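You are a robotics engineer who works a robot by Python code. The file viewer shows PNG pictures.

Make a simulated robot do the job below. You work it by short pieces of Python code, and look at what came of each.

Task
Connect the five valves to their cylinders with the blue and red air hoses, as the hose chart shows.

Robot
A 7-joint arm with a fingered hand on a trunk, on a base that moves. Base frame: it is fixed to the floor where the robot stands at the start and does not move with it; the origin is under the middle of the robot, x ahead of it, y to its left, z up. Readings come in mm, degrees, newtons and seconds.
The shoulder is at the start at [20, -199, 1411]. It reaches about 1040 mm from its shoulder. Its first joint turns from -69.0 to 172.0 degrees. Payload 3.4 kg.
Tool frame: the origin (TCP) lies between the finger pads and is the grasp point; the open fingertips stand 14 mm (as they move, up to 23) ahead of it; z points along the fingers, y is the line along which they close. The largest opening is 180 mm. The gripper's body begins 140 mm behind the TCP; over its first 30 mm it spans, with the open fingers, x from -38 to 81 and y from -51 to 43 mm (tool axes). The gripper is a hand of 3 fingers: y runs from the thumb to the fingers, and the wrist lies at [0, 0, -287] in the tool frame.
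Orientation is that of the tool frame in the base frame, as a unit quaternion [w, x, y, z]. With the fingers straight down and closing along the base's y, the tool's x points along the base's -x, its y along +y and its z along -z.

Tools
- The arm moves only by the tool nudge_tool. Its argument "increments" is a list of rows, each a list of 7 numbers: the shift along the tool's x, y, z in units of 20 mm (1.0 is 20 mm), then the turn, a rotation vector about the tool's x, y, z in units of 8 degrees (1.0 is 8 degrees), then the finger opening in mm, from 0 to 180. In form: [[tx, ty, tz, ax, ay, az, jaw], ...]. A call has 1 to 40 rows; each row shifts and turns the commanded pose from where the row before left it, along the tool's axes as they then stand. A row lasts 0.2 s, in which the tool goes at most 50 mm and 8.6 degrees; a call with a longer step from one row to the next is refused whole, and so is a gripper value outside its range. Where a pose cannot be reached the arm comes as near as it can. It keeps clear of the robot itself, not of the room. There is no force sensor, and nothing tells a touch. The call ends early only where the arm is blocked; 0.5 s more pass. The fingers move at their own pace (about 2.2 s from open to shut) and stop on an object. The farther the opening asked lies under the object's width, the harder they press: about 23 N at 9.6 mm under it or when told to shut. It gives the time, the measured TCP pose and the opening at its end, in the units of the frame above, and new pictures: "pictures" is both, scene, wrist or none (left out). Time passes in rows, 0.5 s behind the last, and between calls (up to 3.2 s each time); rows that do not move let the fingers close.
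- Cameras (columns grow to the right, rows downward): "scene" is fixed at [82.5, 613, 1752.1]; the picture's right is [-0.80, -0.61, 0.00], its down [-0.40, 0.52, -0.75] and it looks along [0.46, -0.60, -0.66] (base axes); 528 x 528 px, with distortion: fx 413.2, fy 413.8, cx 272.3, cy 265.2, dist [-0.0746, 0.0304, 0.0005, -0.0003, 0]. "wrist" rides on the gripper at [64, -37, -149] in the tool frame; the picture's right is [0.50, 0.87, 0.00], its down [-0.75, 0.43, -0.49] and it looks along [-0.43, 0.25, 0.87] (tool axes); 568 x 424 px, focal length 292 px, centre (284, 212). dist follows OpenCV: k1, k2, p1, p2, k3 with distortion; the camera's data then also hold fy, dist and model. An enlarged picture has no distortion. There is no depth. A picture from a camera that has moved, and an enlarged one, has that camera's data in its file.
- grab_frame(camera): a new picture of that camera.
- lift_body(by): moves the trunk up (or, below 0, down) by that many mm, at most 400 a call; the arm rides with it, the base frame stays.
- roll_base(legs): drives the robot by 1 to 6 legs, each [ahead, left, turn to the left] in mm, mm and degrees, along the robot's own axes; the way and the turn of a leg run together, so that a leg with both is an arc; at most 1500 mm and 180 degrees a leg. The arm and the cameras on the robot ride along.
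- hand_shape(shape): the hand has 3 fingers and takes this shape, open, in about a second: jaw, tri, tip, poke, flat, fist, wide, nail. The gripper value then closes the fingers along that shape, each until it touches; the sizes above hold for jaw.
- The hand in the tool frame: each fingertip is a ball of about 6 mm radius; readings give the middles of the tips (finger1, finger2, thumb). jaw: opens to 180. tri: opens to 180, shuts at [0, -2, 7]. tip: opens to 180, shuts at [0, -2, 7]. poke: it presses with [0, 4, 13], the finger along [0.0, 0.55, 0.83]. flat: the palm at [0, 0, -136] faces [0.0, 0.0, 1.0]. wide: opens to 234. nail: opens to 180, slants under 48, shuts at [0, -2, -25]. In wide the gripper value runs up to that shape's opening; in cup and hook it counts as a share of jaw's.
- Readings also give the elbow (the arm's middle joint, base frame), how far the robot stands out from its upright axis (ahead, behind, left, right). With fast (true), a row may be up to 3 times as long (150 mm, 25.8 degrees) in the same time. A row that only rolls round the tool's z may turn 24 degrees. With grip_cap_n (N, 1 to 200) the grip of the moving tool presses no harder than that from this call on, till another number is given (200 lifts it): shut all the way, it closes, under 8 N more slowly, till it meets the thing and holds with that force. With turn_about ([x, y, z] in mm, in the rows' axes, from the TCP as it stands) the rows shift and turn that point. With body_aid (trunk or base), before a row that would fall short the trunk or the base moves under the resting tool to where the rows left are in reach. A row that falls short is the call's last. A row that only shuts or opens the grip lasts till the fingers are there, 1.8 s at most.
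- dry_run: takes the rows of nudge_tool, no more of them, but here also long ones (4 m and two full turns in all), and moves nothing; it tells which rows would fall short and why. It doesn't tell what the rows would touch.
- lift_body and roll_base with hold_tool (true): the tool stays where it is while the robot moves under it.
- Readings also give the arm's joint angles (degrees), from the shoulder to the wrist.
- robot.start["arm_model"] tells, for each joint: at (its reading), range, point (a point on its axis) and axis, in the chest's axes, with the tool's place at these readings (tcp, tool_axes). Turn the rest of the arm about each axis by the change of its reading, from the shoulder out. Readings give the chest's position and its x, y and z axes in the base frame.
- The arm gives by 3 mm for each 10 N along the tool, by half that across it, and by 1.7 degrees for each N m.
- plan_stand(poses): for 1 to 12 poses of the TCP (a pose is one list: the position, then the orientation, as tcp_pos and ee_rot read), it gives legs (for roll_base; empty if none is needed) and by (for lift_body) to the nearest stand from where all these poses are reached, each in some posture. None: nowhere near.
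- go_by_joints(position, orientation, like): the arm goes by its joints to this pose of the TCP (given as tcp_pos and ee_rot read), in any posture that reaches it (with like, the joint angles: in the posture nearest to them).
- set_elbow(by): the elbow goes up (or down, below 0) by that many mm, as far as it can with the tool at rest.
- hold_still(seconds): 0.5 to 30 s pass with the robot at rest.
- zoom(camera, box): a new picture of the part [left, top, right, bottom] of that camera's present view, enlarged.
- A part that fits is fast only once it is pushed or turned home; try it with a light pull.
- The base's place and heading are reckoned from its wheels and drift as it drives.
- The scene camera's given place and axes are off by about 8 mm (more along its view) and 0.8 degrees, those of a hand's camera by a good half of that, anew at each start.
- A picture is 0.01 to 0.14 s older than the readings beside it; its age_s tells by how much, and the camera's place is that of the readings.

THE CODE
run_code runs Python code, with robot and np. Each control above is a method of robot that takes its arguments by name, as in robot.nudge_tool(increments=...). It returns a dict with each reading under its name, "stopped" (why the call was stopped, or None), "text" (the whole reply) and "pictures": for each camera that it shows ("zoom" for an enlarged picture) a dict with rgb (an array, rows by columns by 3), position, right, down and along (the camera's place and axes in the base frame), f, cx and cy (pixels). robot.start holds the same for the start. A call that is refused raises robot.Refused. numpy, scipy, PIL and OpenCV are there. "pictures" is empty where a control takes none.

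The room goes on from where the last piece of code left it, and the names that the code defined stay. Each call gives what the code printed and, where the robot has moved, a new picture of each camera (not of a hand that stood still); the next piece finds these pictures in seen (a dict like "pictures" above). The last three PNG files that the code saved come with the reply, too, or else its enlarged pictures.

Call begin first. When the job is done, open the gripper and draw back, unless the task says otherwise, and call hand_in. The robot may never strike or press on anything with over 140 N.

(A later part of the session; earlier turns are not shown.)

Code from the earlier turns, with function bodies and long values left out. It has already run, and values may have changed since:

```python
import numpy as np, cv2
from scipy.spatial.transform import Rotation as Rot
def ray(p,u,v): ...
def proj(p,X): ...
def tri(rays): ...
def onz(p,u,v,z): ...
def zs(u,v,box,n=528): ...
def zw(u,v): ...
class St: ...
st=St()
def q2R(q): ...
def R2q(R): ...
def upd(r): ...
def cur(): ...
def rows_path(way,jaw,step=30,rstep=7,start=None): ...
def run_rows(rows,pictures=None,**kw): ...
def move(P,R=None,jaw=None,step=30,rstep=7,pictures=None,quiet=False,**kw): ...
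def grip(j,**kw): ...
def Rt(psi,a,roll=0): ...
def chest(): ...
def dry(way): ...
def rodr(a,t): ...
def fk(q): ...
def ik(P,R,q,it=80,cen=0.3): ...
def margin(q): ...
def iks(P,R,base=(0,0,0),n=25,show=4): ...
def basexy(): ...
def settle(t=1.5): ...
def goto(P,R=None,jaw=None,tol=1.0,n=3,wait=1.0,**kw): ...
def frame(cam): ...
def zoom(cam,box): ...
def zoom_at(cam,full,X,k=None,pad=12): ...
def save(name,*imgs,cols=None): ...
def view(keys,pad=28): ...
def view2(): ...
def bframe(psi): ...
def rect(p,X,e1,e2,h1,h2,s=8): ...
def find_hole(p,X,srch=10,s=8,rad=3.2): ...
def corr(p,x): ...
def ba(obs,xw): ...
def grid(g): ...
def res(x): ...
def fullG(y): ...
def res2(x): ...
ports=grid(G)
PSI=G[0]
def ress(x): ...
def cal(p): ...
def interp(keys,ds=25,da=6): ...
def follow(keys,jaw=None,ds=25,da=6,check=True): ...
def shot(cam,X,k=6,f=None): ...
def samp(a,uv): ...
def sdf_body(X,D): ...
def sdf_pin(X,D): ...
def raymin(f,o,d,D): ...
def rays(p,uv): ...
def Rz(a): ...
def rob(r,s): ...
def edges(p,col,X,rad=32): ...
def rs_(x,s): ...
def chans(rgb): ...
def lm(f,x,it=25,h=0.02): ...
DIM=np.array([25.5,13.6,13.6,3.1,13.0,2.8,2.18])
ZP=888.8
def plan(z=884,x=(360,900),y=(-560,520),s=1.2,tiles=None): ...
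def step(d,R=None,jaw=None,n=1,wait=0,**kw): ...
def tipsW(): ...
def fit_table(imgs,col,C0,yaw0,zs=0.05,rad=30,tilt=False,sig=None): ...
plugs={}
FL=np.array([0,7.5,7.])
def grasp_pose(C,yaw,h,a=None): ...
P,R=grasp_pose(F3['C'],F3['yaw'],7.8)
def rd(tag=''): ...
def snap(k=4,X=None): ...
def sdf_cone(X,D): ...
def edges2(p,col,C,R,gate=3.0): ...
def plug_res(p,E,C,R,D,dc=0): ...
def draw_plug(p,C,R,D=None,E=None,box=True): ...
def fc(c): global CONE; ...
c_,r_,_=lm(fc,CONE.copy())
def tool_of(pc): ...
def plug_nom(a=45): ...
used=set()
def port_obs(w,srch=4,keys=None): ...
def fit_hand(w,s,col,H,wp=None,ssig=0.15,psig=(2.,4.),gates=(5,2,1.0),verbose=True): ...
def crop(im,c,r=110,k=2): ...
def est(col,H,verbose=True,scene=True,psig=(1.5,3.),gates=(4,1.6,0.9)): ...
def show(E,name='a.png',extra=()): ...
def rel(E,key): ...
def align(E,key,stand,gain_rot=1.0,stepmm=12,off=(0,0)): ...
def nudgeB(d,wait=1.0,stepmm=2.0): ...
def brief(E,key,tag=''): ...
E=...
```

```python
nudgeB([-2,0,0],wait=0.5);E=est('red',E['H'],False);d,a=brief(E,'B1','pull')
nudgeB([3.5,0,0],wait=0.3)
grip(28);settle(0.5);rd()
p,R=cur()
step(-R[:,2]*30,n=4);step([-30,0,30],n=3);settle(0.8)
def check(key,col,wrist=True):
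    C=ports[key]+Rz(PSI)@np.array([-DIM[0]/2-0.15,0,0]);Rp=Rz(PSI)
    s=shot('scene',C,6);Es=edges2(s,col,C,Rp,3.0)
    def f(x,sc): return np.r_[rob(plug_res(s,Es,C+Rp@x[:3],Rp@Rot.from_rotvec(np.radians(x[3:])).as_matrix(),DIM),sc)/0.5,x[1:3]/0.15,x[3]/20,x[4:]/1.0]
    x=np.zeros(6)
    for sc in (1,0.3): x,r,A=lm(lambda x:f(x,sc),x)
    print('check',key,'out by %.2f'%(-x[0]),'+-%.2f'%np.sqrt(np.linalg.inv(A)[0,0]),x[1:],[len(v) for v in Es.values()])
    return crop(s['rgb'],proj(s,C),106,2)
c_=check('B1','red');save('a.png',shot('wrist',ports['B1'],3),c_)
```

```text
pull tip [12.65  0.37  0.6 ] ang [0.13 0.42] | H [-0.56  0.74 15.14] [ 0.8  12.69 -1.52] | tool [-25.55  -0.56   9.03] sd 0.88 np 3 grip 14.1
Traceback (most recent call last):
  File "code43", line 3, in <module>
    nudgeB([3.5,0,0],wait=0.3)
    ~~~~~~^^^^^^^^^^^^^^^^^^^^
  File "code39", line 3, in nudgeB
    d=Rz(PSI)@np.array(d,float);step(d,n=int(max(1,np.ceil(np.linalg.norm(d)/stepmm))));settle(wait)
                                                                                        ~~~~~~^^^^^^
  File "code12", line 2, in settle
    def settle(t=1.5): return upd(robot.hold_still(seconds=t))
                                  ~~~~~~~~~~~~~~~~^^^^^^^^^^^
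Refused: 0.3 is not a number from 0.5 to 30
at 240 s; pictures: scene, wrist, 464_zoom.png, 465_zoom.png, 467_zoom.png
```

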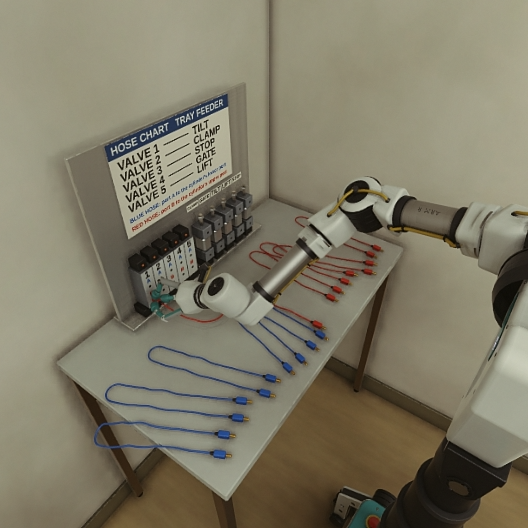

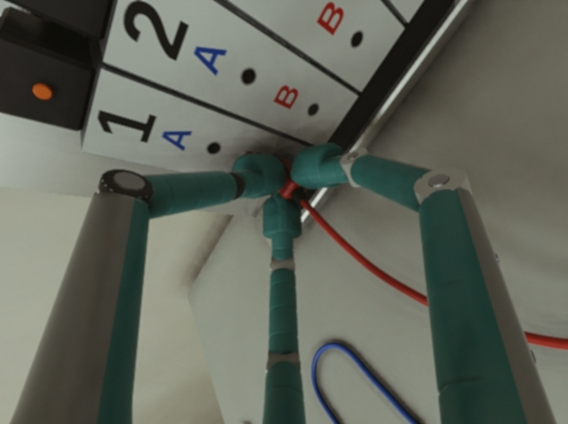

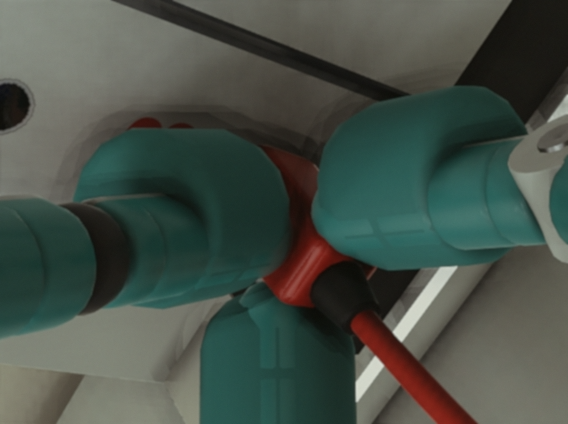

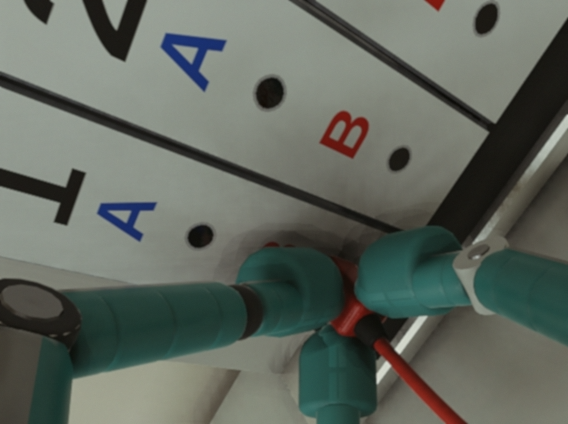

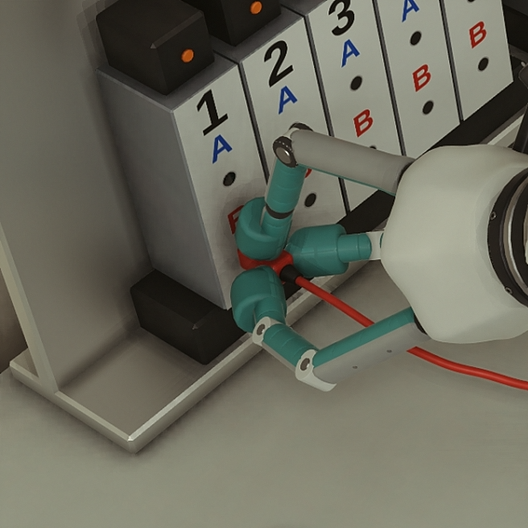

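```python
def settle(t=1.5): return upd(robot.hold_still(seconds=max(0.5,t)))
grip(25);settle(0.5);rd()
p,R=cur()
step(-R[:,2]*30,n=4);step([-50,0,40],n=3);settle(0.8)
def check(key,col):
    C=ports[key]+Rz(PSI)@np.array([-DIM[0]/2-0.15,0,0]);Rp=Rz(PSI)
    s=shot('scene',C,6);Es=edges2(s,col,C,Rp,3.0)
    def f(x,sc): return np.r_[rob(plug_res(s,Es,C+Rp@x[:3],Rp@Rot.from_rotvec(np.radians(x[3:])).as_matrix(),DIM),sc)/0.5,x[1:3]/0.15,x[3]/20,x[4:]/1.0]
    x=np.zeros(6)
    for sc in (1,0.3): x,r,A=lm(lambda x:f(x,sc),x)
    print('check',key,'out by %.2f'%(-x[0]),'+-%.2f'%np.sqrt(np.linalg.inv(A)[0,0]),x[1:],[len(v) for v in Es.values()])
    return crop(s['rgb'],proj(s,C),106,2)
c_=check('B1','red');save('a.png',shot('wrist',ports['B1'],4),c_)
```

```text
tcp [806.2 178.8 954.4] grip 25.3 tips [ 15.9   9.    6.8 -15.9   8.3   7.1   0.2 -19.3   6.4]
check B1 out by -0.12 +-0.18 [ 0.16 -0.09  0.55 -0.74  0.04] [87, 0, 26]
at 245 s; pictures: scene, wrist, a.png
```

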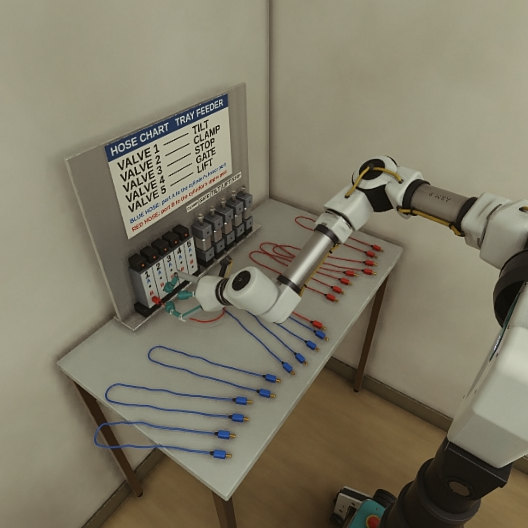

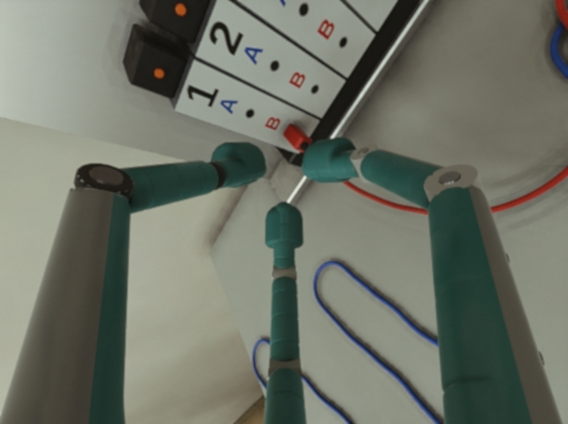

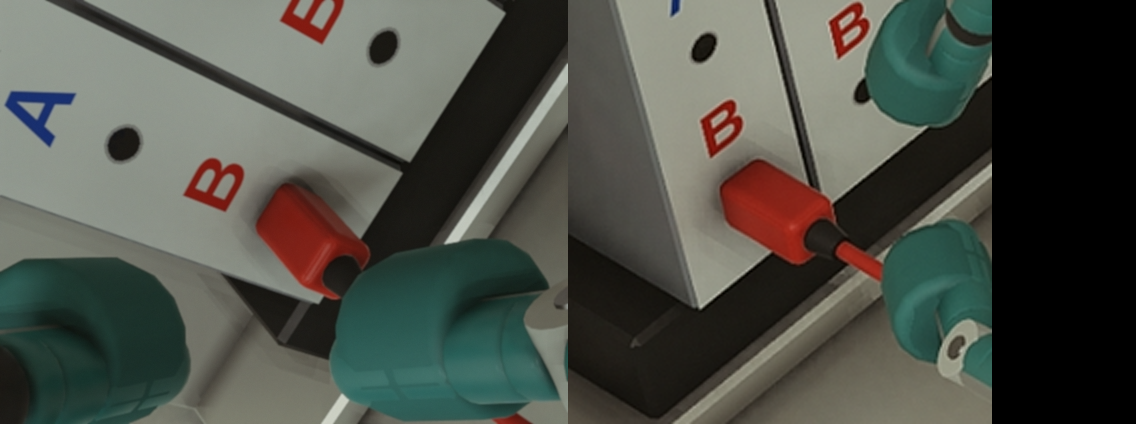

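```python
def ang(R=None):
    R=cur()[1] if R is None else R
    psi=np.degrees(np.arctan2(R[0,0],-R[1,0]));h=Rz(psi)[:,0];a=np.degrees(np.arctan2(-R[2,2],R[:,2]@h))
    if psi>90: psi-=360
    return psi,a
def here(): return [*cur()[0],*ang()]
def park(): follow([here(),[720,40,1220,3,35]]);settle(0.6)
park()
save('a.png',plan(s=1.0))
```

```text
followed to [ 720.3   40.9 1219.8] elb [ 310. -286. 1432.] q [ 110.   44. -116.  120.   38.  -64.  -87.]
at 248 s; pictures: scene, wrist, a.png
```

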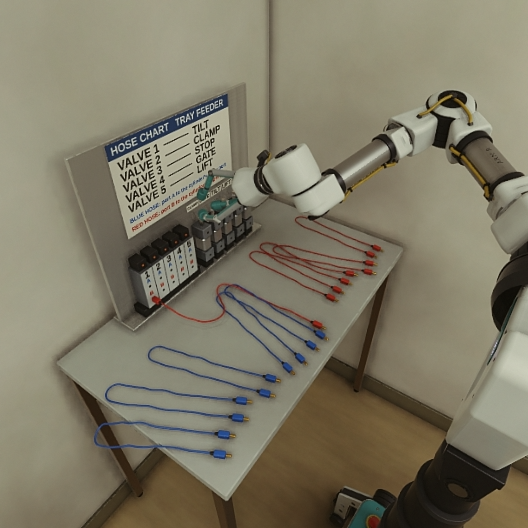

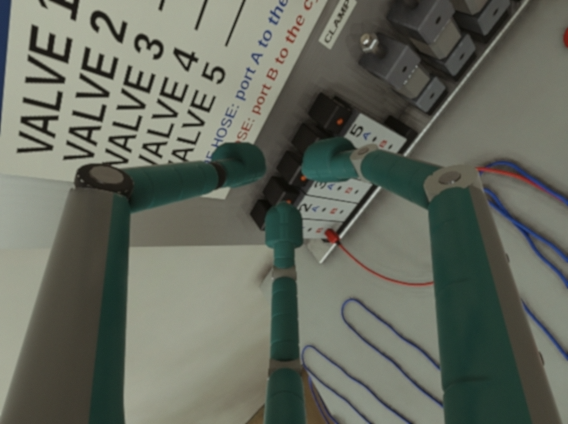

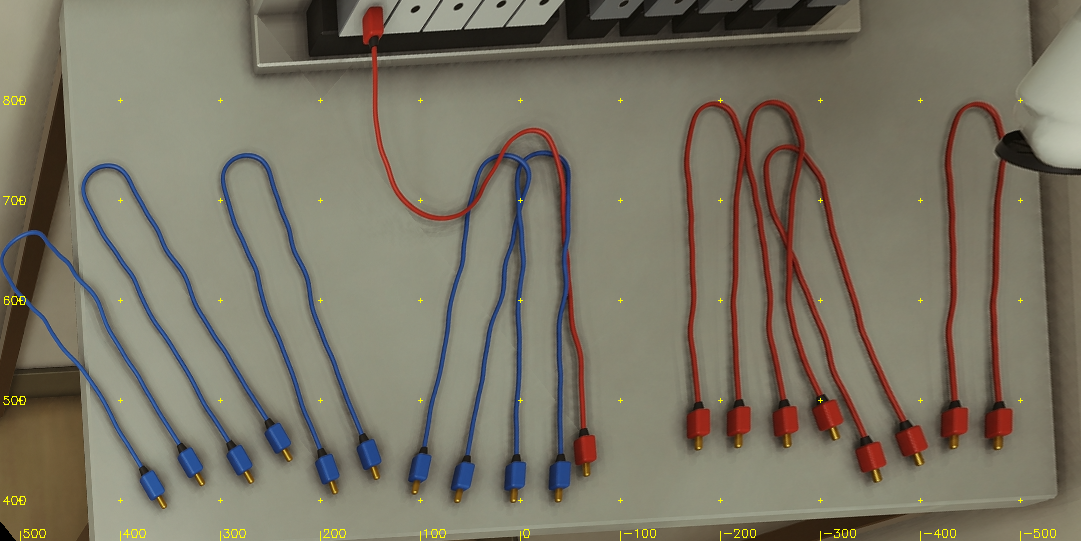

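```python
BACK=4.8
def colof(n): return 'blue' if n[0]=='b' else 'red'
def refit(n,guess=None,f=None):
    C,yaw=(plugs[n]['C'],plugs[n]['yaw']) if guess is None else (np.array([guess[0],guess[1],ZP]),guess[2])
    z=shot('scene',C,6,f=f);F=fit_table([z],colof(n),C,yaw,rad=27);F['z']=z
    print(n,F['C'],'%.1f'%F['yaw'],F['inl'],F['n'],'moved',F['C']-plugs[n]['C']);plugs[n]=F;return F
def fit_wrist_table(col,C,yaw,tilt=False):
    w=shot('wrist',C,4);C=np.array(C,float);R=Rz(yaw);x=np.r_[C,yaw,0,0]
    Rof=lambda x:Rz(x[3])@Rot.from_euler('yx',x[4:6],degrees=True).as_matrix()
    for g in (5,2,1):
        E=edges2(w,col,x[:3],Rof(x),g);E.pop('cone')
        x,r,A=lm(lambda x:np.r_[rob(plug_res(w,E,x[:3],Rof(x),DIM),g/4)/0.3,(x[2]-ZP)/0.3,x[4:6]/(8 if tilt else 0.3),(x[:2]-C[:2])/5,(x[3]-yaw)/5],x,it=10)
    rr=plug_res(w,E,x[:3],Rof(x),DIM)
    return dict(C=x[:3],yaw=x[3],R=Rof(x),E=E,w=w,inl=int((np.abs(rr)<0.5).sum()),tilt=x[4:6])
def hover(n,via=None,a=45):
    F=plugs[n];P,R=grasp_pose(F['C'],F['yaw'],40,a);h=here()
    keys=[h]
    if via is not None: keys+=via
    elif h[3]>-100: keys+=[[620,(h[1]+P[1])/2*0.8,1090,-40,60],[520,P[1]*0.8,1050,-110,65]]
    keys+=[[P[0]+5,P[1],P[2]+50,F['yaw'],a+5],[*P,F['yaw'],a]]
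    ok=follow(keys,jaw=30)
    if ok: settle(1.0)
    return ok
def pick(n,a=45,lift=45):
    col=colof(n);F=plugs[n]
    P,R=grasp_pose(F['C'],F['yaw'],19,a);run_rows(rows_path([(P,R)],30,step=10,rstep=3));settle(1.0)
    for h in (12.5,8.6):
        F=fit_wrist_table(col,F['C'],F['yaw']);Pt,Rt_=tool_of(F['w'])
        print(' plug',F['C'],'%.1f'%F['yaw'],F['inl'],'line',Rz(F['yaw']).T@(Pt+Rt_@FL-F['C']))
        if F['inl']<45: save('a.png',draw_plug(F['w'],F['C'],F['R'],E=F['E']));raise Exception('poor fit')
        P,R=grasp_pose(F['C'],F['yaw'],h,a);run_rows(rows_path([(P,R)],30,step=3,rstep=2,start=(Pt,Rt_)));settle(0.8)
    grip(22)
    F=fit_wrist_table(col,F['C'],F['yaw']);Pt,Rt_=tool_of(F['w']);e=Rz(F['yaw']).T@(Pt+Rt_@FL-F['C']);print(' line',e,F['inl'])
    d=np.clip(np.array([-BACK,0,0.7])-e,[-2,-1.2,-2.5],[2,1.2,1]);step(Rz(F['yaw'])@d,wait=1)
    for j in (17,12,8): grip(j);settle(0.5)
    step([0,0,8],n=2);step([0,0,lift-8],n=4);settle(0.8)
    w,s=snap();H0=(np.array([0.2,0.5,12.3])+(a-45)*0,plug_nom(a-8))
    E=fit_hand(w,s,col,H0,ssig=1.5,verbose=False);E['raw']=(w,s,None)
    print(' held: H',E['H'][0],Rot.from_matrix(plug_nom().T@E['H'][1]).as_rotvec(degrees=True),'grip',st.r['grip_width'],np.array(st.r['fingertips']).ravel())
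    return E
refit('b4R')
if hover('b4R'):
    E=pick('b4R');show(E)
```

```text
b4R [421.7   60.85 888.8 ] -192.7 183 183 moved [-0.07  0.01  0.  ]
followed to [422.7  57.8 932. ] elb [ 370. -201. 1298.] q [  83.   29. -105.   83.  127.  -91.   62.]
 plug [423.37  58.4  888.6 ] -192.4 133 line [-5.31 -2.01 10.83]
 plug [422.58  59.25 888.65] -192.3 133 line [-4.5   0.14  5.73]
 line [-7.1  -0.04  2.7 ] 98
 held: H [-0.37  1.74 11.26] [0.42 6.77 0.85] grip 10.5 [  9.8   4.    7.2 -10.9   4.    7.3  -0.5  -4.5   4.8]
at 273 s; pictures: scene, wrist, a.png
```

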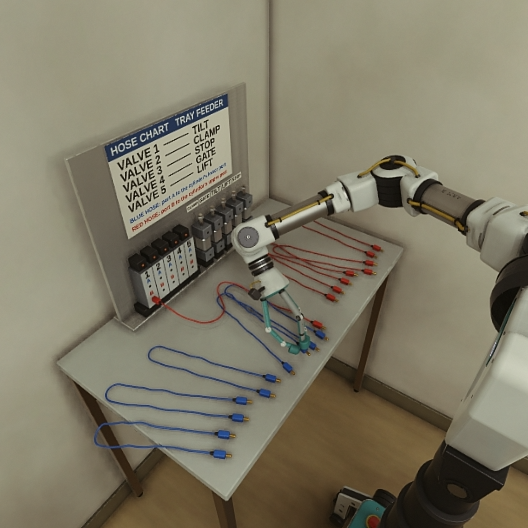

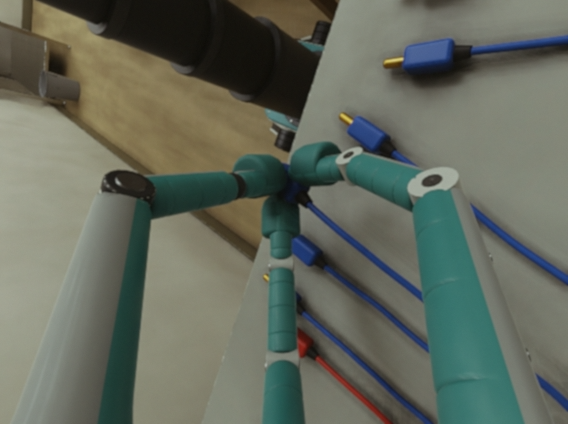

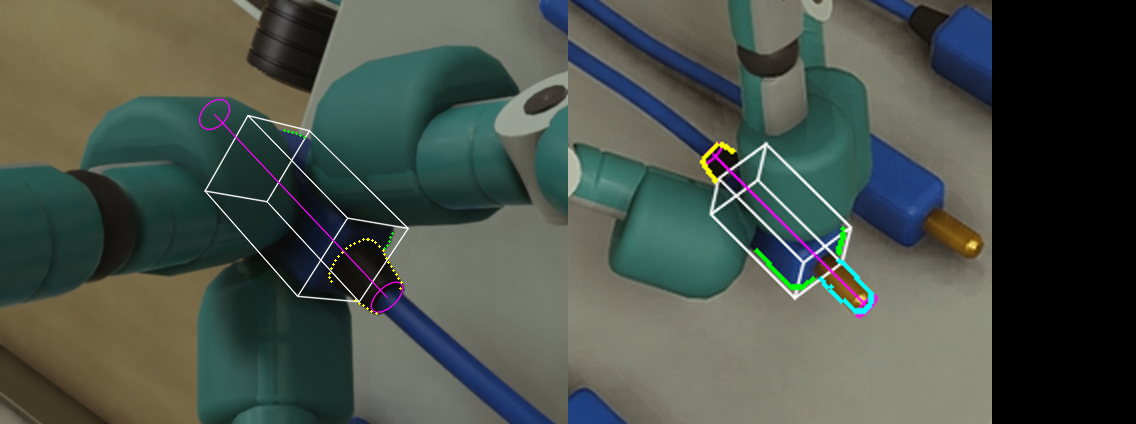

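```python
def carry(key,E,via=None):
    h=here();T=ports[key];B=Rz(PSI);Pe=T+B@np.array([-85,0,25])
    keys=[h,[h[0]+15,h[1],1000,h[3],50]]
    if via is not None: keys+=via
    else: keys+=[[540,h[1]*0.8+T[1]*0.2-20,1030,-90,55],[650,h[1]*0.3+T[1]*0.7-20,max(1020,T[2]+40),-25,45]]
    keys+=[[*Pe,PSI,36]]
    ok=follow(keys)
    if ok: settle(1.2)
    return ok
if carry('A1',E):
    E=est('blue',E['H'],psig=(2,4),gates=(5,2,1));brief(E,'A1')
    align(E,'A1',25);settle(1)
    E=est('blue',E['H']);brief(E,'A1');show(E)
```

```text
followed to [ 746.5  176.7 1018.5] elb [ 394. -145. 1343.] q [  92.   19. -125.   98.   22.  -61.  -66.]
Hc [-0.9   2.32 13.58] rot(roll,pitch,yaw) [0.93 8.06 0.17] sdrot [3.06 0.58 0.41] | tip [ 782.48  180.11 1008.74] sd [0.23 0.28 0.46] | n [7, 0, 35] [22, 21, 40] rms 0.20 ports ['A1', 'A2', 'B2', 'B3'] dcam [ 0.22 -0.02 -0.51] ds [-0.04 -0.03 -0.01]
 tip [-49.6    1.8   18.33] ang [0.53 1.21] | H [-0.9   2.32 13.58] [0.93 8.06 0.17] | tool [-85.     0.58  27.6 ] sd 0.46 np 4 grip 10.2
Hc [-0.76  2.86 13.68] rot(roll,pitch,yaw) [-0.23  8.65  0.39] sdrot [2.61 0.67 0.39] | tip [806.75 180.29 989.44] sd [0.24 0.22 0.46] | n [12, 0, 34] [1, 17, 22] rms 0.17 ports ['A1', 'A2', 'B2', 'B3'] dcam [ 0.41 -0.19 -1.  ] ds [ 0.04 -0.01  0.04]
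 tip [-25.36   0.54  -0.96] ang [ 0.04 -0.69] | H [-0.76  2.86 13.68] [-0.23  8.65  0.39] | tool [-60.32  -0.16   9.87] sd 0.46 np 4 grip 10.3
at 285 s; pictures: scene, wrist, a.png
```

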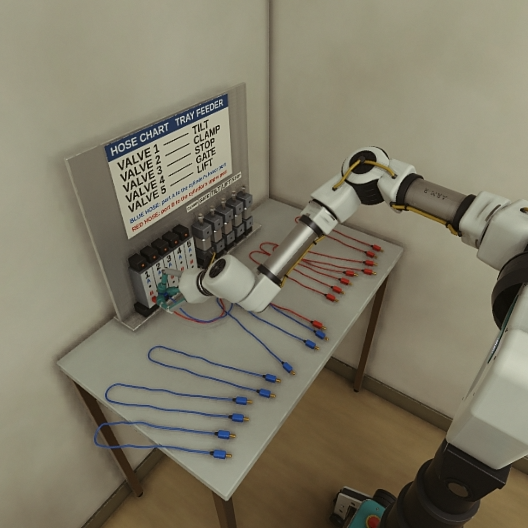

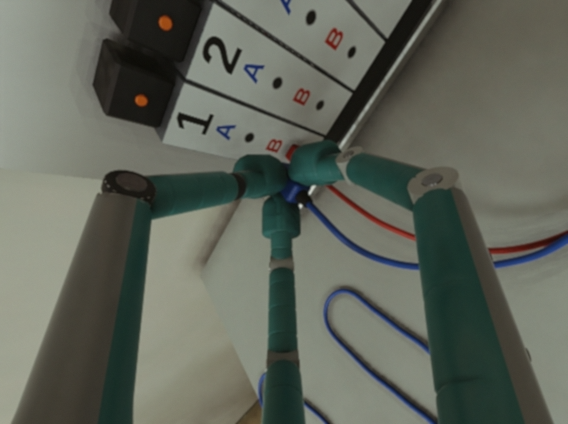

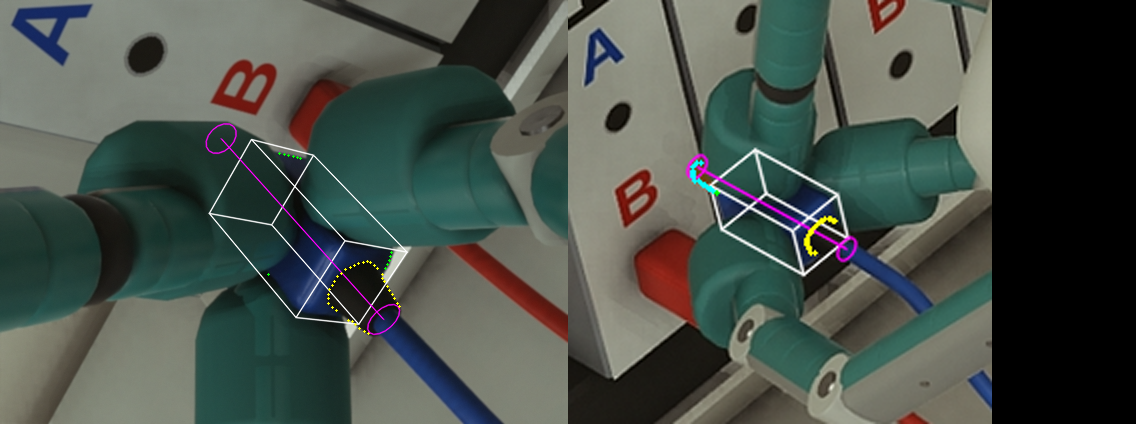

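```python
def lineup(key,col,E,tol=0.55):
    align(E,key,7);settle(0.8);E=est(col,E['H'],False);d,a=brief(E,key,'7mm')
    for i in range(5):
        nudgeB([-2.8-d[0],-d[1]*0.9,-d[2]*0.9],wait=0.8);E=est(col,E['H'],False);d,a=rel(E,key);print('  line',d,a,'sd %.2f'%E['sd'].max())
        if np.hypot(d[1],d[2])<tol: break
    return E
def push(key,col,E,maxlag=15):
    d,a=rel(E,key);cmd=d[0];H0=E['H'];tool0=(Rz(PSI).T@(E['P']-ports[key]))[0]-d[0]
    def go(dx,tag):
        nonlocal E,cmd
        nudgeB([dx,0,0],wait=0.5,stepmm=1.5);cmd+=dx;E=est(col,E['H'],False);d,a=rel(E,key);t=(Rz(PSI).T@(E['P']-ports[key]))[0]-tool0
        print('  %s cmd %.1f tool %.1f'%(tag,cmd,t),'tip',d,a);return d,a
    d,a=go(4.5-cmd,'enter')
    if d[0]<1.8 or np.hypot(d[1],d[2])>1.5:
        print('  NOT ENTERED');go(-8,'back');return False,E
    used.add(key)
    d,a=go(5,'push')
    while d[0]<12.3 and cmd-d[0]<maxlag:
        d,a=go(3 if cmd<18 else 2,'push')
    if d[0]<12.3:
        print('  NOT SEATED');go(-(cmd-d[0]-2),'ease');return False,E
    d,a=go(1.5,'home')
    t=(Rz(PSI).T@(E['P']-ports[key]))[0]-tool0
    neutral=min(cmd,max(13.0,t-2.3))
    d,a=go(neutral-3.0-cmd,'pull')
    okk=d[0]>12.0
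    nudgeB([3.0,0,0],wait=0.5)
    return okk,E
def release(key,col):
    grip(25);p,R=cur()
    step(-R[:,2]*30,n=4);step([-45,0,45],n=3);settle(0.6)
    return check(key,col)
E=lineup('A1','blue',E)
okk,E=push('A1','blue',E)
if okk: c_=release('A1','blue');save('a.png',shot('wrist',ports['A1'],3),c_)
else: show(E)
```

```text
7mm tip [-6.45  0.19  0.64] ang [-0.46  0.21] | H [-0.81  2.45 13.43] [ 0.13  8.64 -0.07] | tool [-41.61  -0.34  10.46] sd 0.49 np 3 grip 11.1
  line [-1.88  0.94 -0.42] [-0.23  0.12] sd 0.47
  line [-2.68  0.09 -0.69] [-0.26 -0.14] sd 0.51
  line [-2.79  0.14 -0.77] [-0.39 -0.23] sd 0.48
  line [-2.87 -0.37  0.86] [ 0.21 -0.84] sd 0.48
  line [-3.14  0.15 -1.21] [ 0.12 -1.51] sd 0.49
  enter cmd 4.5 tool 3.2 tip [ 2.68 -0.08  0.45] [-0.42 -2.5 ]
  push cmd 9.5 tool 6.8 tip [6.13 0.14 0.22] [-0.33 -1.32]
  push cmd 12.5 tool 8.2 tip [ 6.82 -0.02  0.22] [ 0.43 -1.63]
  push cmd 15.5 tool 10.0 tip [7.68 0.06 0.18] [ 0.18 -0.63]
  push cmd 18.5 tool 12.9 tip [ 8.21 -0.31  0.62] [ 0.01 -1.6 ]
  push cmd 20.5 tool 13.8 tip [ 8.66 -0.66  0.49] [-0.84 -0.57]
  push cmd 22.5 tool 17.1 tip [12.04 -0.25  0.65] [-0.45  0.19]
  push cmd 24.5 tool 18.7 tip [12.96 -0.17  0.52] [-0.23  0.21]
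  home cmd 26.0 tool 20.2 tip [12.89 -0.16  0.37] [-0.15  0.29]
  pull cmd 14.9 tool 15.8 tip [12.75 -0.38  0.52] [-0.14  0.34]
check A1 out by -0.09 +-0.16 [-0.02  0.02 -3.73 -0.2   0.46] [106, 0, 21]
at 319 s; pictures: scene, wrist, a.png
```

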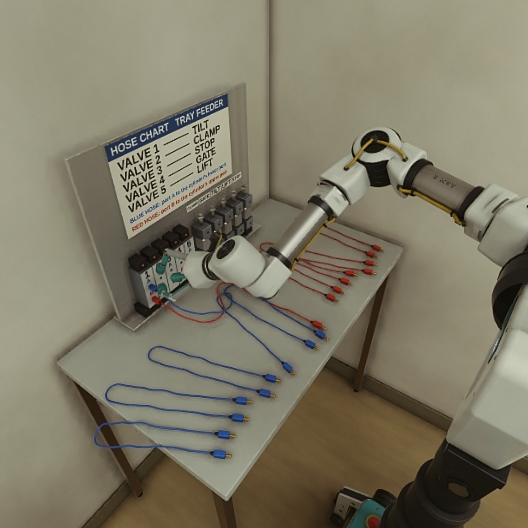

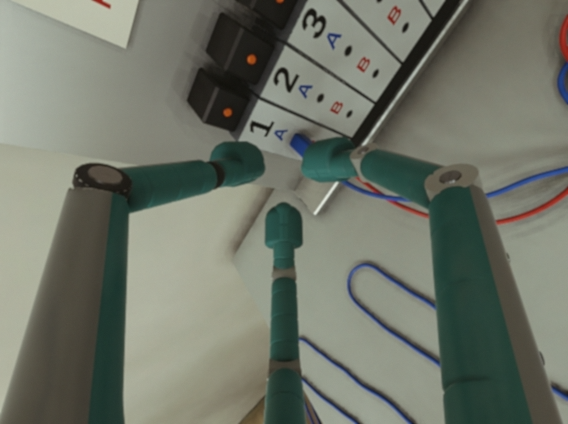

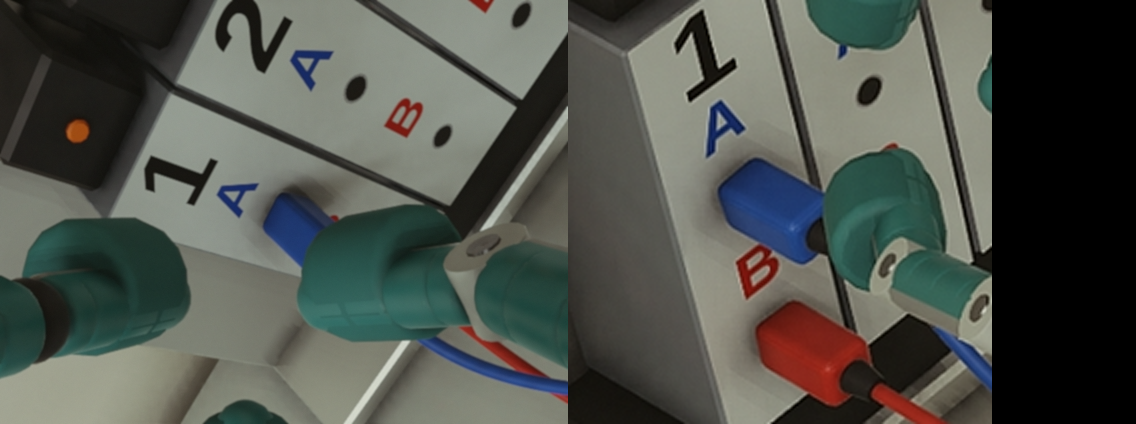

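```python
def lineup(key,col,E,tol=0.75):
    align(E,key,7);settle(0.8);E=est(col,E['H'],False);d,a=brief(E,key,'7mm')
    for i in range(5):
        g=0.9 if i==0 else 0.6
        nudgeB([-2.8-d[0],-d[1]*g,-d[2]*g],wait=0.8);E=est(col,E['H'],False);d,a=rel(E,key);print('  line',d,a,'sd %.2f'%E['sd'].max())
        if np.hypot(d[1],d[2])<tol: break
    return E
def push(key,col,E,maxlag=15,squeeze=3):
    d,a=rel(E,key);cmd=d[0];tool0=(Rz(PSI).T@(E['P']-ports[key]))[0]-d[0];log=[]
    def go(dx,tag,lat=(0,0)):
        nonlocal E,cmd
        nudgeB([dx,*lat],wait=0.5,stepmm=1.5);cmd+=dx;E=est(col,E['H'],False);d,a=rel(E,key);t=(Rz(PSI).T@(E['P']-ports[key]))[0]-tool0
        log.append('%s %.0f/%.1f/%.1f'%(tag,cmd,t,d[0]));return d,a
    d,a=go(4.5-cmd,'enter',-0.5*d[1:])
    if d[0]<1.8 or np.hypot(d[1],d[2])>1.5:
        print('  NOT ENTERED',d,a,log);go(-8,'back');return False,E
    used.add(key)
    d,a=go(4,'p')
    if squeeze is not None: grip(squeeze)
    while d[0]<12.3 and cmd-d[0]<maxlag:
        d,a=go(4 if cmd<15 else 2.5,'p')
    if d[0]<12.3:
        print('  NOT SEATED',d,a,log);go(-(cmd-d[0]-2),'ease');return False,E
    d,a=go(1.5,'home')
    t=(Rz(PSI).T@(E['P']-ports[key]))[0]-tool0
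    neutral=min(cmd,max(13.0,t-2.3))
    d,a=go(neutral-3.0-cmd,'pull')
    okk=d[0]>12.0;print('  cmd/tool/tip:',', '.join(log),'| grip',st.r['grip_width'])
    nudgeB([3.0,0,0],wait=0.5)
    return okk,E
def insert(key,col,E):
    E=est(col,E['H'],False,psig=(2,4),gates=(5,2,1));brief(E,key,'far')
    align(E,key,25);settle(1)
    E=est(col,E['H'],False);d,a=brief(E,key,'25mm');st.pre=E
    if E['sd'].max()>1.0 or np.hypot(d[1],d[2])>4 or np.abs(a).max()>4: print('DOUBT');show(E);return False,E
    E=lineup(key,col,E);st.pre=E
    okk,E=push(key,col,E)
    if okk:
        c_=release(key,col);save('a.png',cv2.resize(st.pre['ims'][0],None,fx=.75,fy=.75),cv2.resize(crop(st.pre['ims'][1],proj(st.pre['raw'][1],st.pre['C']),106,2),None,fx=.75,fy=.75),cv2.resize(c_,None,fx=.75,fy=.75))
    else: show(E)
    return okk,E
refit('b4L');refit('b5L');refit('r1L',(448,-64,-178))
if hover('b4L'):
    E=pick('b4L');show(E)
```

```text
b4L [430.18 103.55 888.8 ] -192.2 186 186 moved [ 0.11 -0.04  0.  ]
b5L [425.86   7.8  888.8 ] -177.7 197 197 moved [ 3.69 -0.95  0.  ]
r1L [448.25 -60.76 888.8 ] -176.0 195 195 moved [-5.17 27.46 -0.  ]
followed to [434.6 102.2 930.2] elb [ 383. -165. 1298.] q [  83.   22. -106.   78.  129.  -90.   62.]
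 plug [431.2  101.96 888.61] -192.0 132 line [-3.04 -2.39 13.04]
 plug [430.61 102.05 888.64] -192.1 114 line [-4.44  0.87  4.28]
 line [-6.56  0.57  1.85] 85
 held: H [ 0.19  2.31 11.85] [ 1.22  9.38 -0.47] grip 13.4 [10.7  4.7  5.6 -9.4  3.5  5.5  0.  -4.4  4.4]
at 343 s; pictures: scene, wrist, a.png
```

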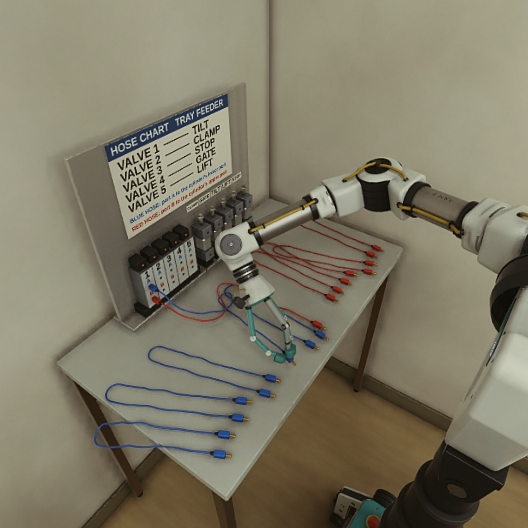

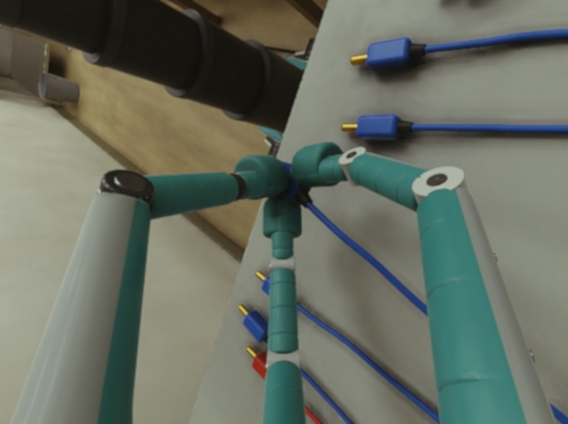

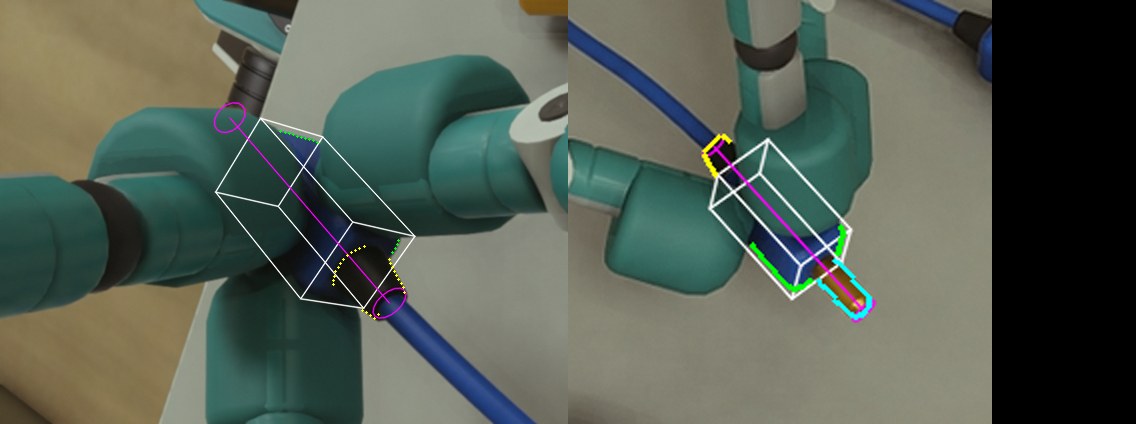

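```python
if carry('L3',E):
    okk,E=insert('L3','blue',E);print(okk)
```

```text
followed to [ 765.9 -169.1  964.4] elb [ 255. -352. 1296.] q [  84.   57. -122.   93.    3.  -30.  -78.]
far tip [-50.32  -0.91  15.91] ang [-1.78 -0.33] | H [-0.41  3.19 13.55] [ 0.74  9.69 -2.01] | tool [-85.2   -0.54  26.54] sd 0.38 np 4 grip 13.4
25mm tip [-24.8   -0.83   0.73] ang [-0.5  -0.37] | H [-0.35  3.34 13.26] [ 0.98  9.63 -2.29] | tool [-59.35  -1.23  11.35] sd 0.41 np 2 grip 14.0
7mm tip [-8.27  1.17 -1.12] ang [-0.75 -0.36] | H [-0.44  3.55 13.66] [ 0.85  9.89 -2.99] | tool [-43.06   0.79   9.86] sd 0.54 np 3 grip 13.4
  line [-1.84 -0.05 -0.21] [-1.28 -1.36] sd 0.54
  cmd/tool/tip: enter 4/2.9/2.8, p 8/6.6/6.2, p 12/9.1/7.7, p 16/11.1/8.9, p 19/14.9/13.0, home 20/15.1/13.0, pull 10/12.9/13.0 | grip 12.7
check L3 out by 0.27 +-0.29 [ 0.01 -0.01  1.54 -0.14 -0.16] [16, 0, 32]
True
at 377 s; pictures: scene, wrist, a.png
```

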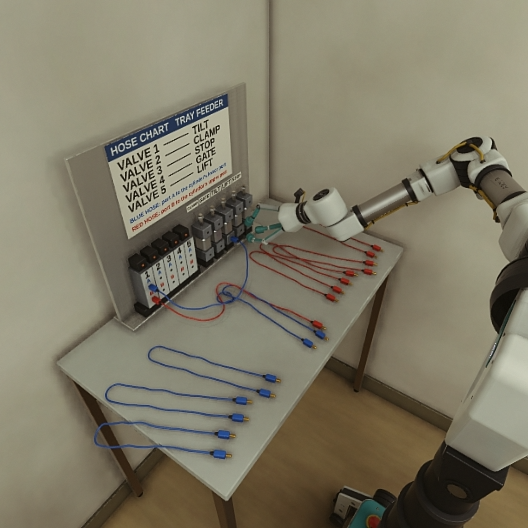

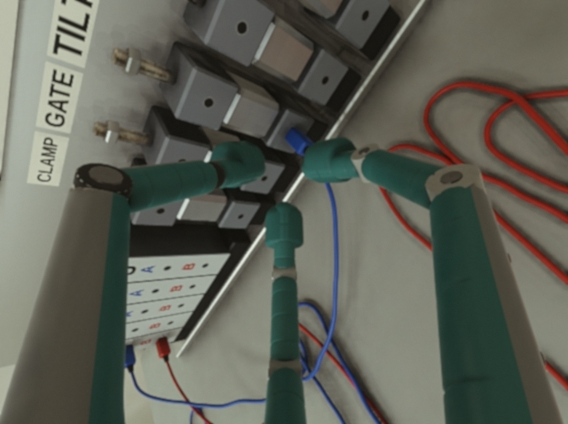

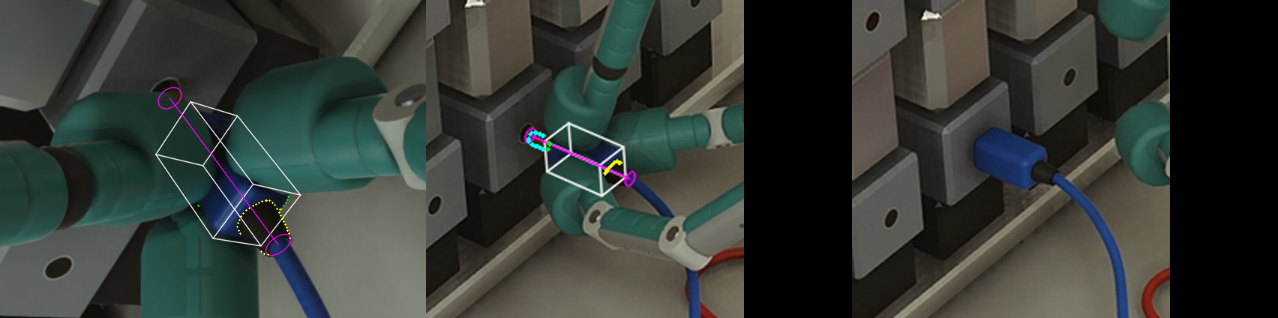

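```python
park()
refit('r1L');refit('b5R');refit('b5L')
save('a.png',shot('scene',np.array([700,0,900.]),4),shot('scene',np.array([470,-40,885.]),5))
```

```text
followed to [ 720.7   42.2 1219.1] elb [ 308. -282. 1436.] q [ 112.   43. -117.  119.   39.  -64.  -87.]
r1L [448.15 -60.78 888.8 ] -176.4 194 194 moved [-0.1  -0.02 -0.  ]
b5R [422.68 -35.58 888.8 ] -183.0 189 252 moved [-0.06 -0.02  0.  ]
b5L [432.71   8.41 888.8 ] -182.2 190 191 moved [6.85 0.61 0.  ]
at 380 s; pictures: scene, wrist, a.png
```

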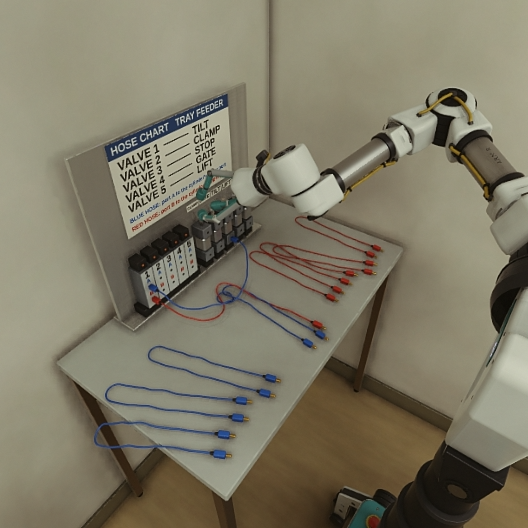

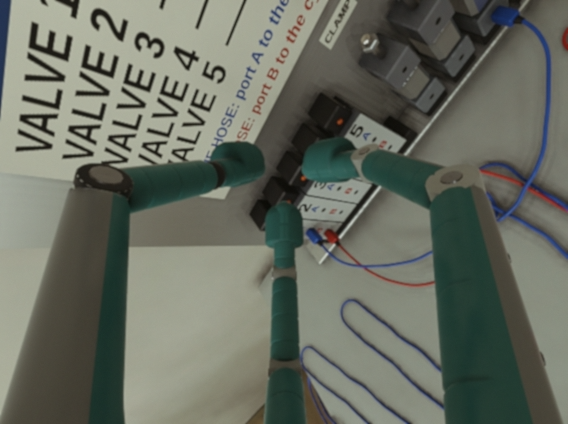

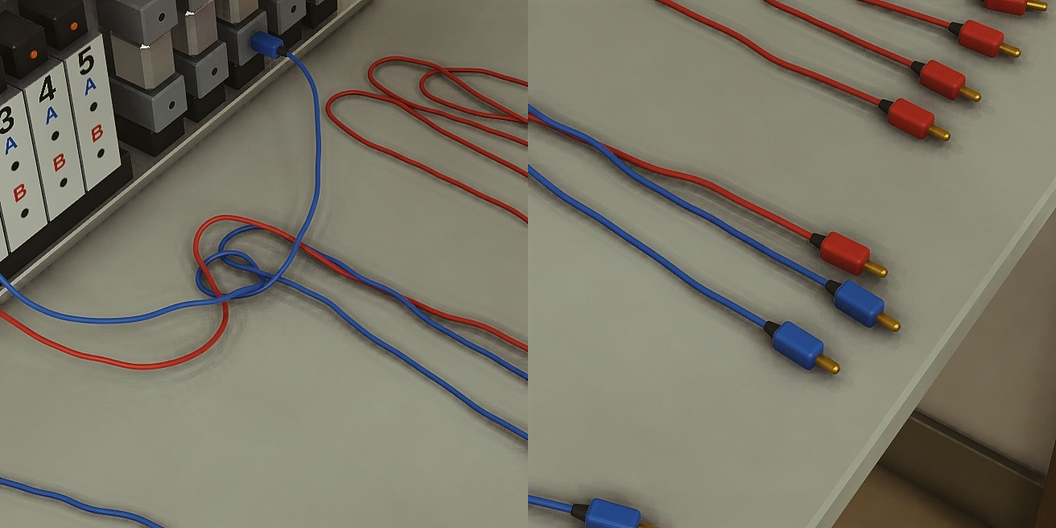

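```python
follow([here(),[690,10,1030,-30,65]],jaw=90);settle(0.8)
X=np.array([720,10,895.]);a_=shot('wrist',X,2.3)
follow([here(),[680,30,1020,-110,70]]);settle(0.8)
b_=shot('wrist',X,2.3)
save('a.png',a_,b_)
```

```text
followed to [ 688.8   11.7 1031. ] elb [ 368. -212. 1392.] q [ 101.   30. -115.  101.   70.  -74.  -73.]
followed to [ 681.2   30.4 1018.8] elb [ 405.  -71. 1353.] q [  92.    9. -106.   58.   93.  -97.  -21.]
at 388 s; pictures: scene, wrist, a.png
```

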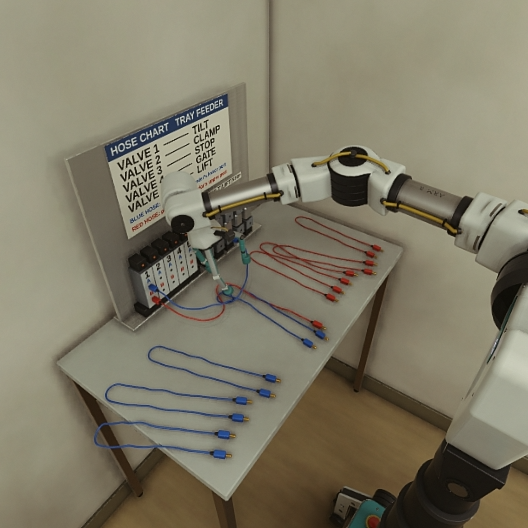

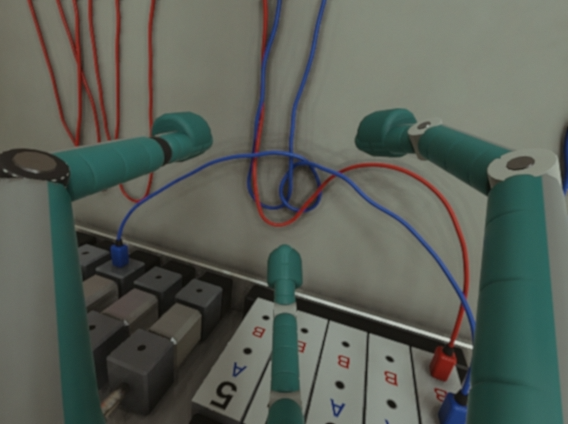

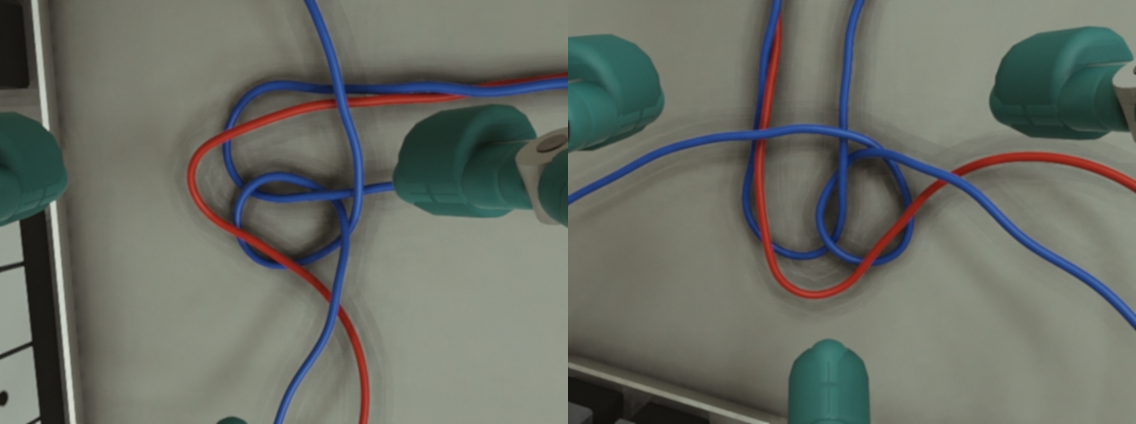

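```python
def pick(n,a=45,lift=45,op=30):
    col=colof(n);F=plugs[n]
    P,R=grasp_pose(F['C'],F['yaw'],21,a);run_rows(rows_path([(P,R)],op,step=10,rstep=3));st.jaw=op;settle(1.0)
    for h in (13.5,8.6 if op>26 else 8.0):
        F=fit_wrist_table(col,F['C'],F['yaw']);Pt,Rt_=tool_of(F['w']);e=Rz(F['yaw']).T@(Pt+Rt_@FL-F['C'])
        if h>10 and abs(e[1])>1.5:
            step(Rz(F['yaw'])@[0,-e[1],0]);settle(0.8);F=fit_wrist_table(col,F['C'],F['yaw']);Pt,Rt_=tool_of(F['w']);e=Rz(F['yaw']).T@(Pt+Rt_@FL-F['C'])
        print(' plug',F['C'],'%.1f'%F['yaw'],F['inl'],'line',e)
        if F['inl']<40: save('a.png',draw_plug(F['w'],F['C'],F['R'],E=F['E']));raise Exception('poor fit')
        P,R=grasp_pose(F['C'],F['yaw'],h,a);run_rows(rows_path([(P,R)],op,step=3,rstep=2,start=(Pt,Rt_)));settle(0.8)
    if op>25: grip(22)
    F=fit_wrist_table(col,F['C'],F['yaw']);Pt,Rt_=tool_of(F['w']);e=Rz(F['yaw']).T@(Pt+Rt_@FL-F['C']);print(' line',e,F['inl'])
    d=np.clip(np.array([-BACK-0.5,0,0.7])-e,[-2,-1.2,-2.5],[2,1.2,1])*0.8;step(Rz(F['yaw'])@d,wait=1)
    for j in (17,12,7): grip(j);settle(0.5)
    step([0,0,8],n=2);step([0,0,lift-8],n=4);settle(0.8)
    w,s=snap();H0=(np.array([0.,1.3,12.0]),plug_nom(a-8))
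    E=fit_hand(w,s,col,H0,ssig=1.5,verbose=False);E['raw']=(w,s,None)
    print(' held: H',E['H'][0],Rot.from_matrix(plug_nom().T@E['H'][1]).as_rotvec(degrees=True),'grip',st.r['grip_width'],np.array(st.r['fingertips']).ravel())
    return E
if hover('r1L',via=[[540,-30,1040,-140,65]]):
    E=pick('r1L',op=24);show(E)
```

```text
followed to [454.1 -63.5 928.7] elb [ 362. -215. 1296.] q [  83.   31. -106.   76.  118. -103.   41.]
 plug [448.38 -63.08 888.77] -176.2 99 line [-5.78 -1.12 15.46]
 plug [448.87 -62.4  888.77] -176.0 99 line [-4.1   0.95  5.74]
 line [-4.22  0.78  1.12] 100
 held: H [-0.37  1.83 11.37] [0.12 8.   1.29] grip 13.9 [ 10.    2.8   5.8 -10.8   4.4   5.7   0.5  -3.6   2.8]
at 409 s; pictures: scene, wrist, a.png
```

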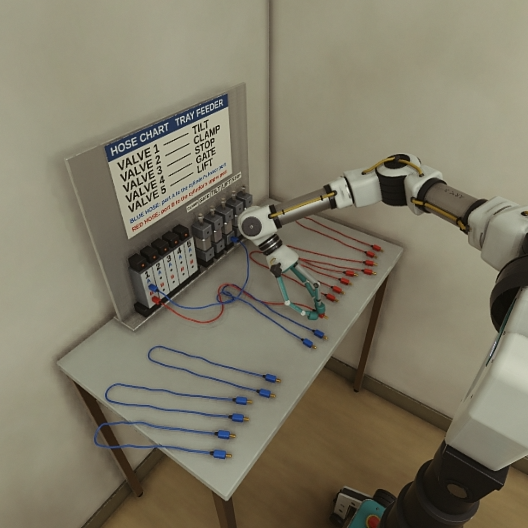

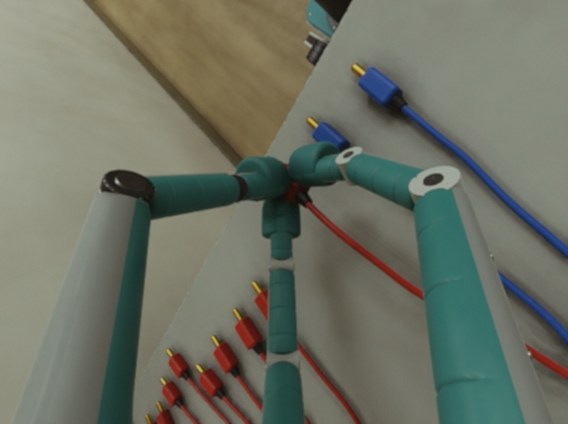

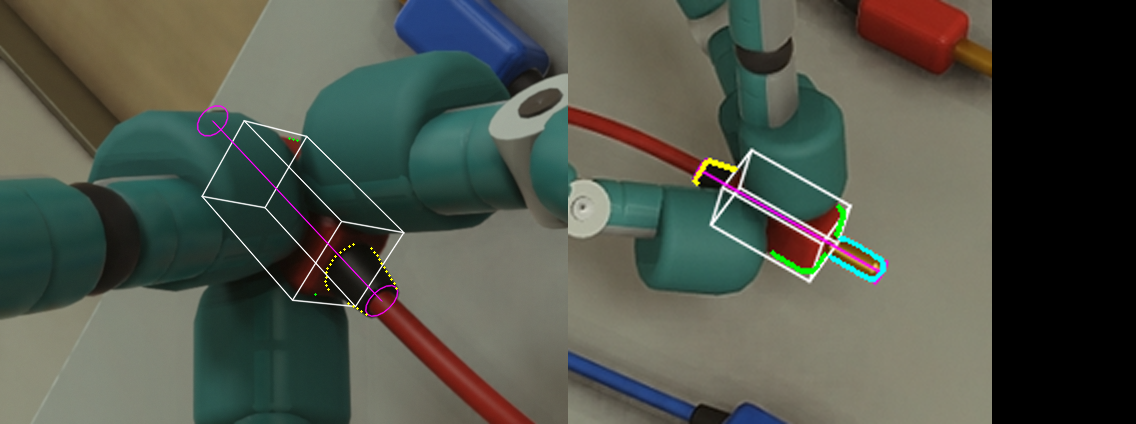

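```python
if carry('U3',E,via=[[560,-90,1010,-90,55],[680,-140,1030,-25,45]]):
    E=est('red',E['H'],False,psig=(2,4),gates=(5,2,1));brief(E,'U3','far')
    save('a.png',E['ims'][0],shot('scene',np.array([650,-30,900.]),3))
```

```text
followed to [ 768.7 -166.3 1052. ] elb [ 243. -365. 1339.] q [  94.   60. -122.  101.   19.  -34.  -92.]
far tip [-49.36   3.    16.34] ang [ 0.19 -2.  ] | H [-1.32  3.72 14.19] [ 0.13 11.06 -0.16] | tool [-84.39   1.49  28.56] sd 0.43 np 4 grip 11.9
at 418 s; pictures: scene, wrist, a.png
```

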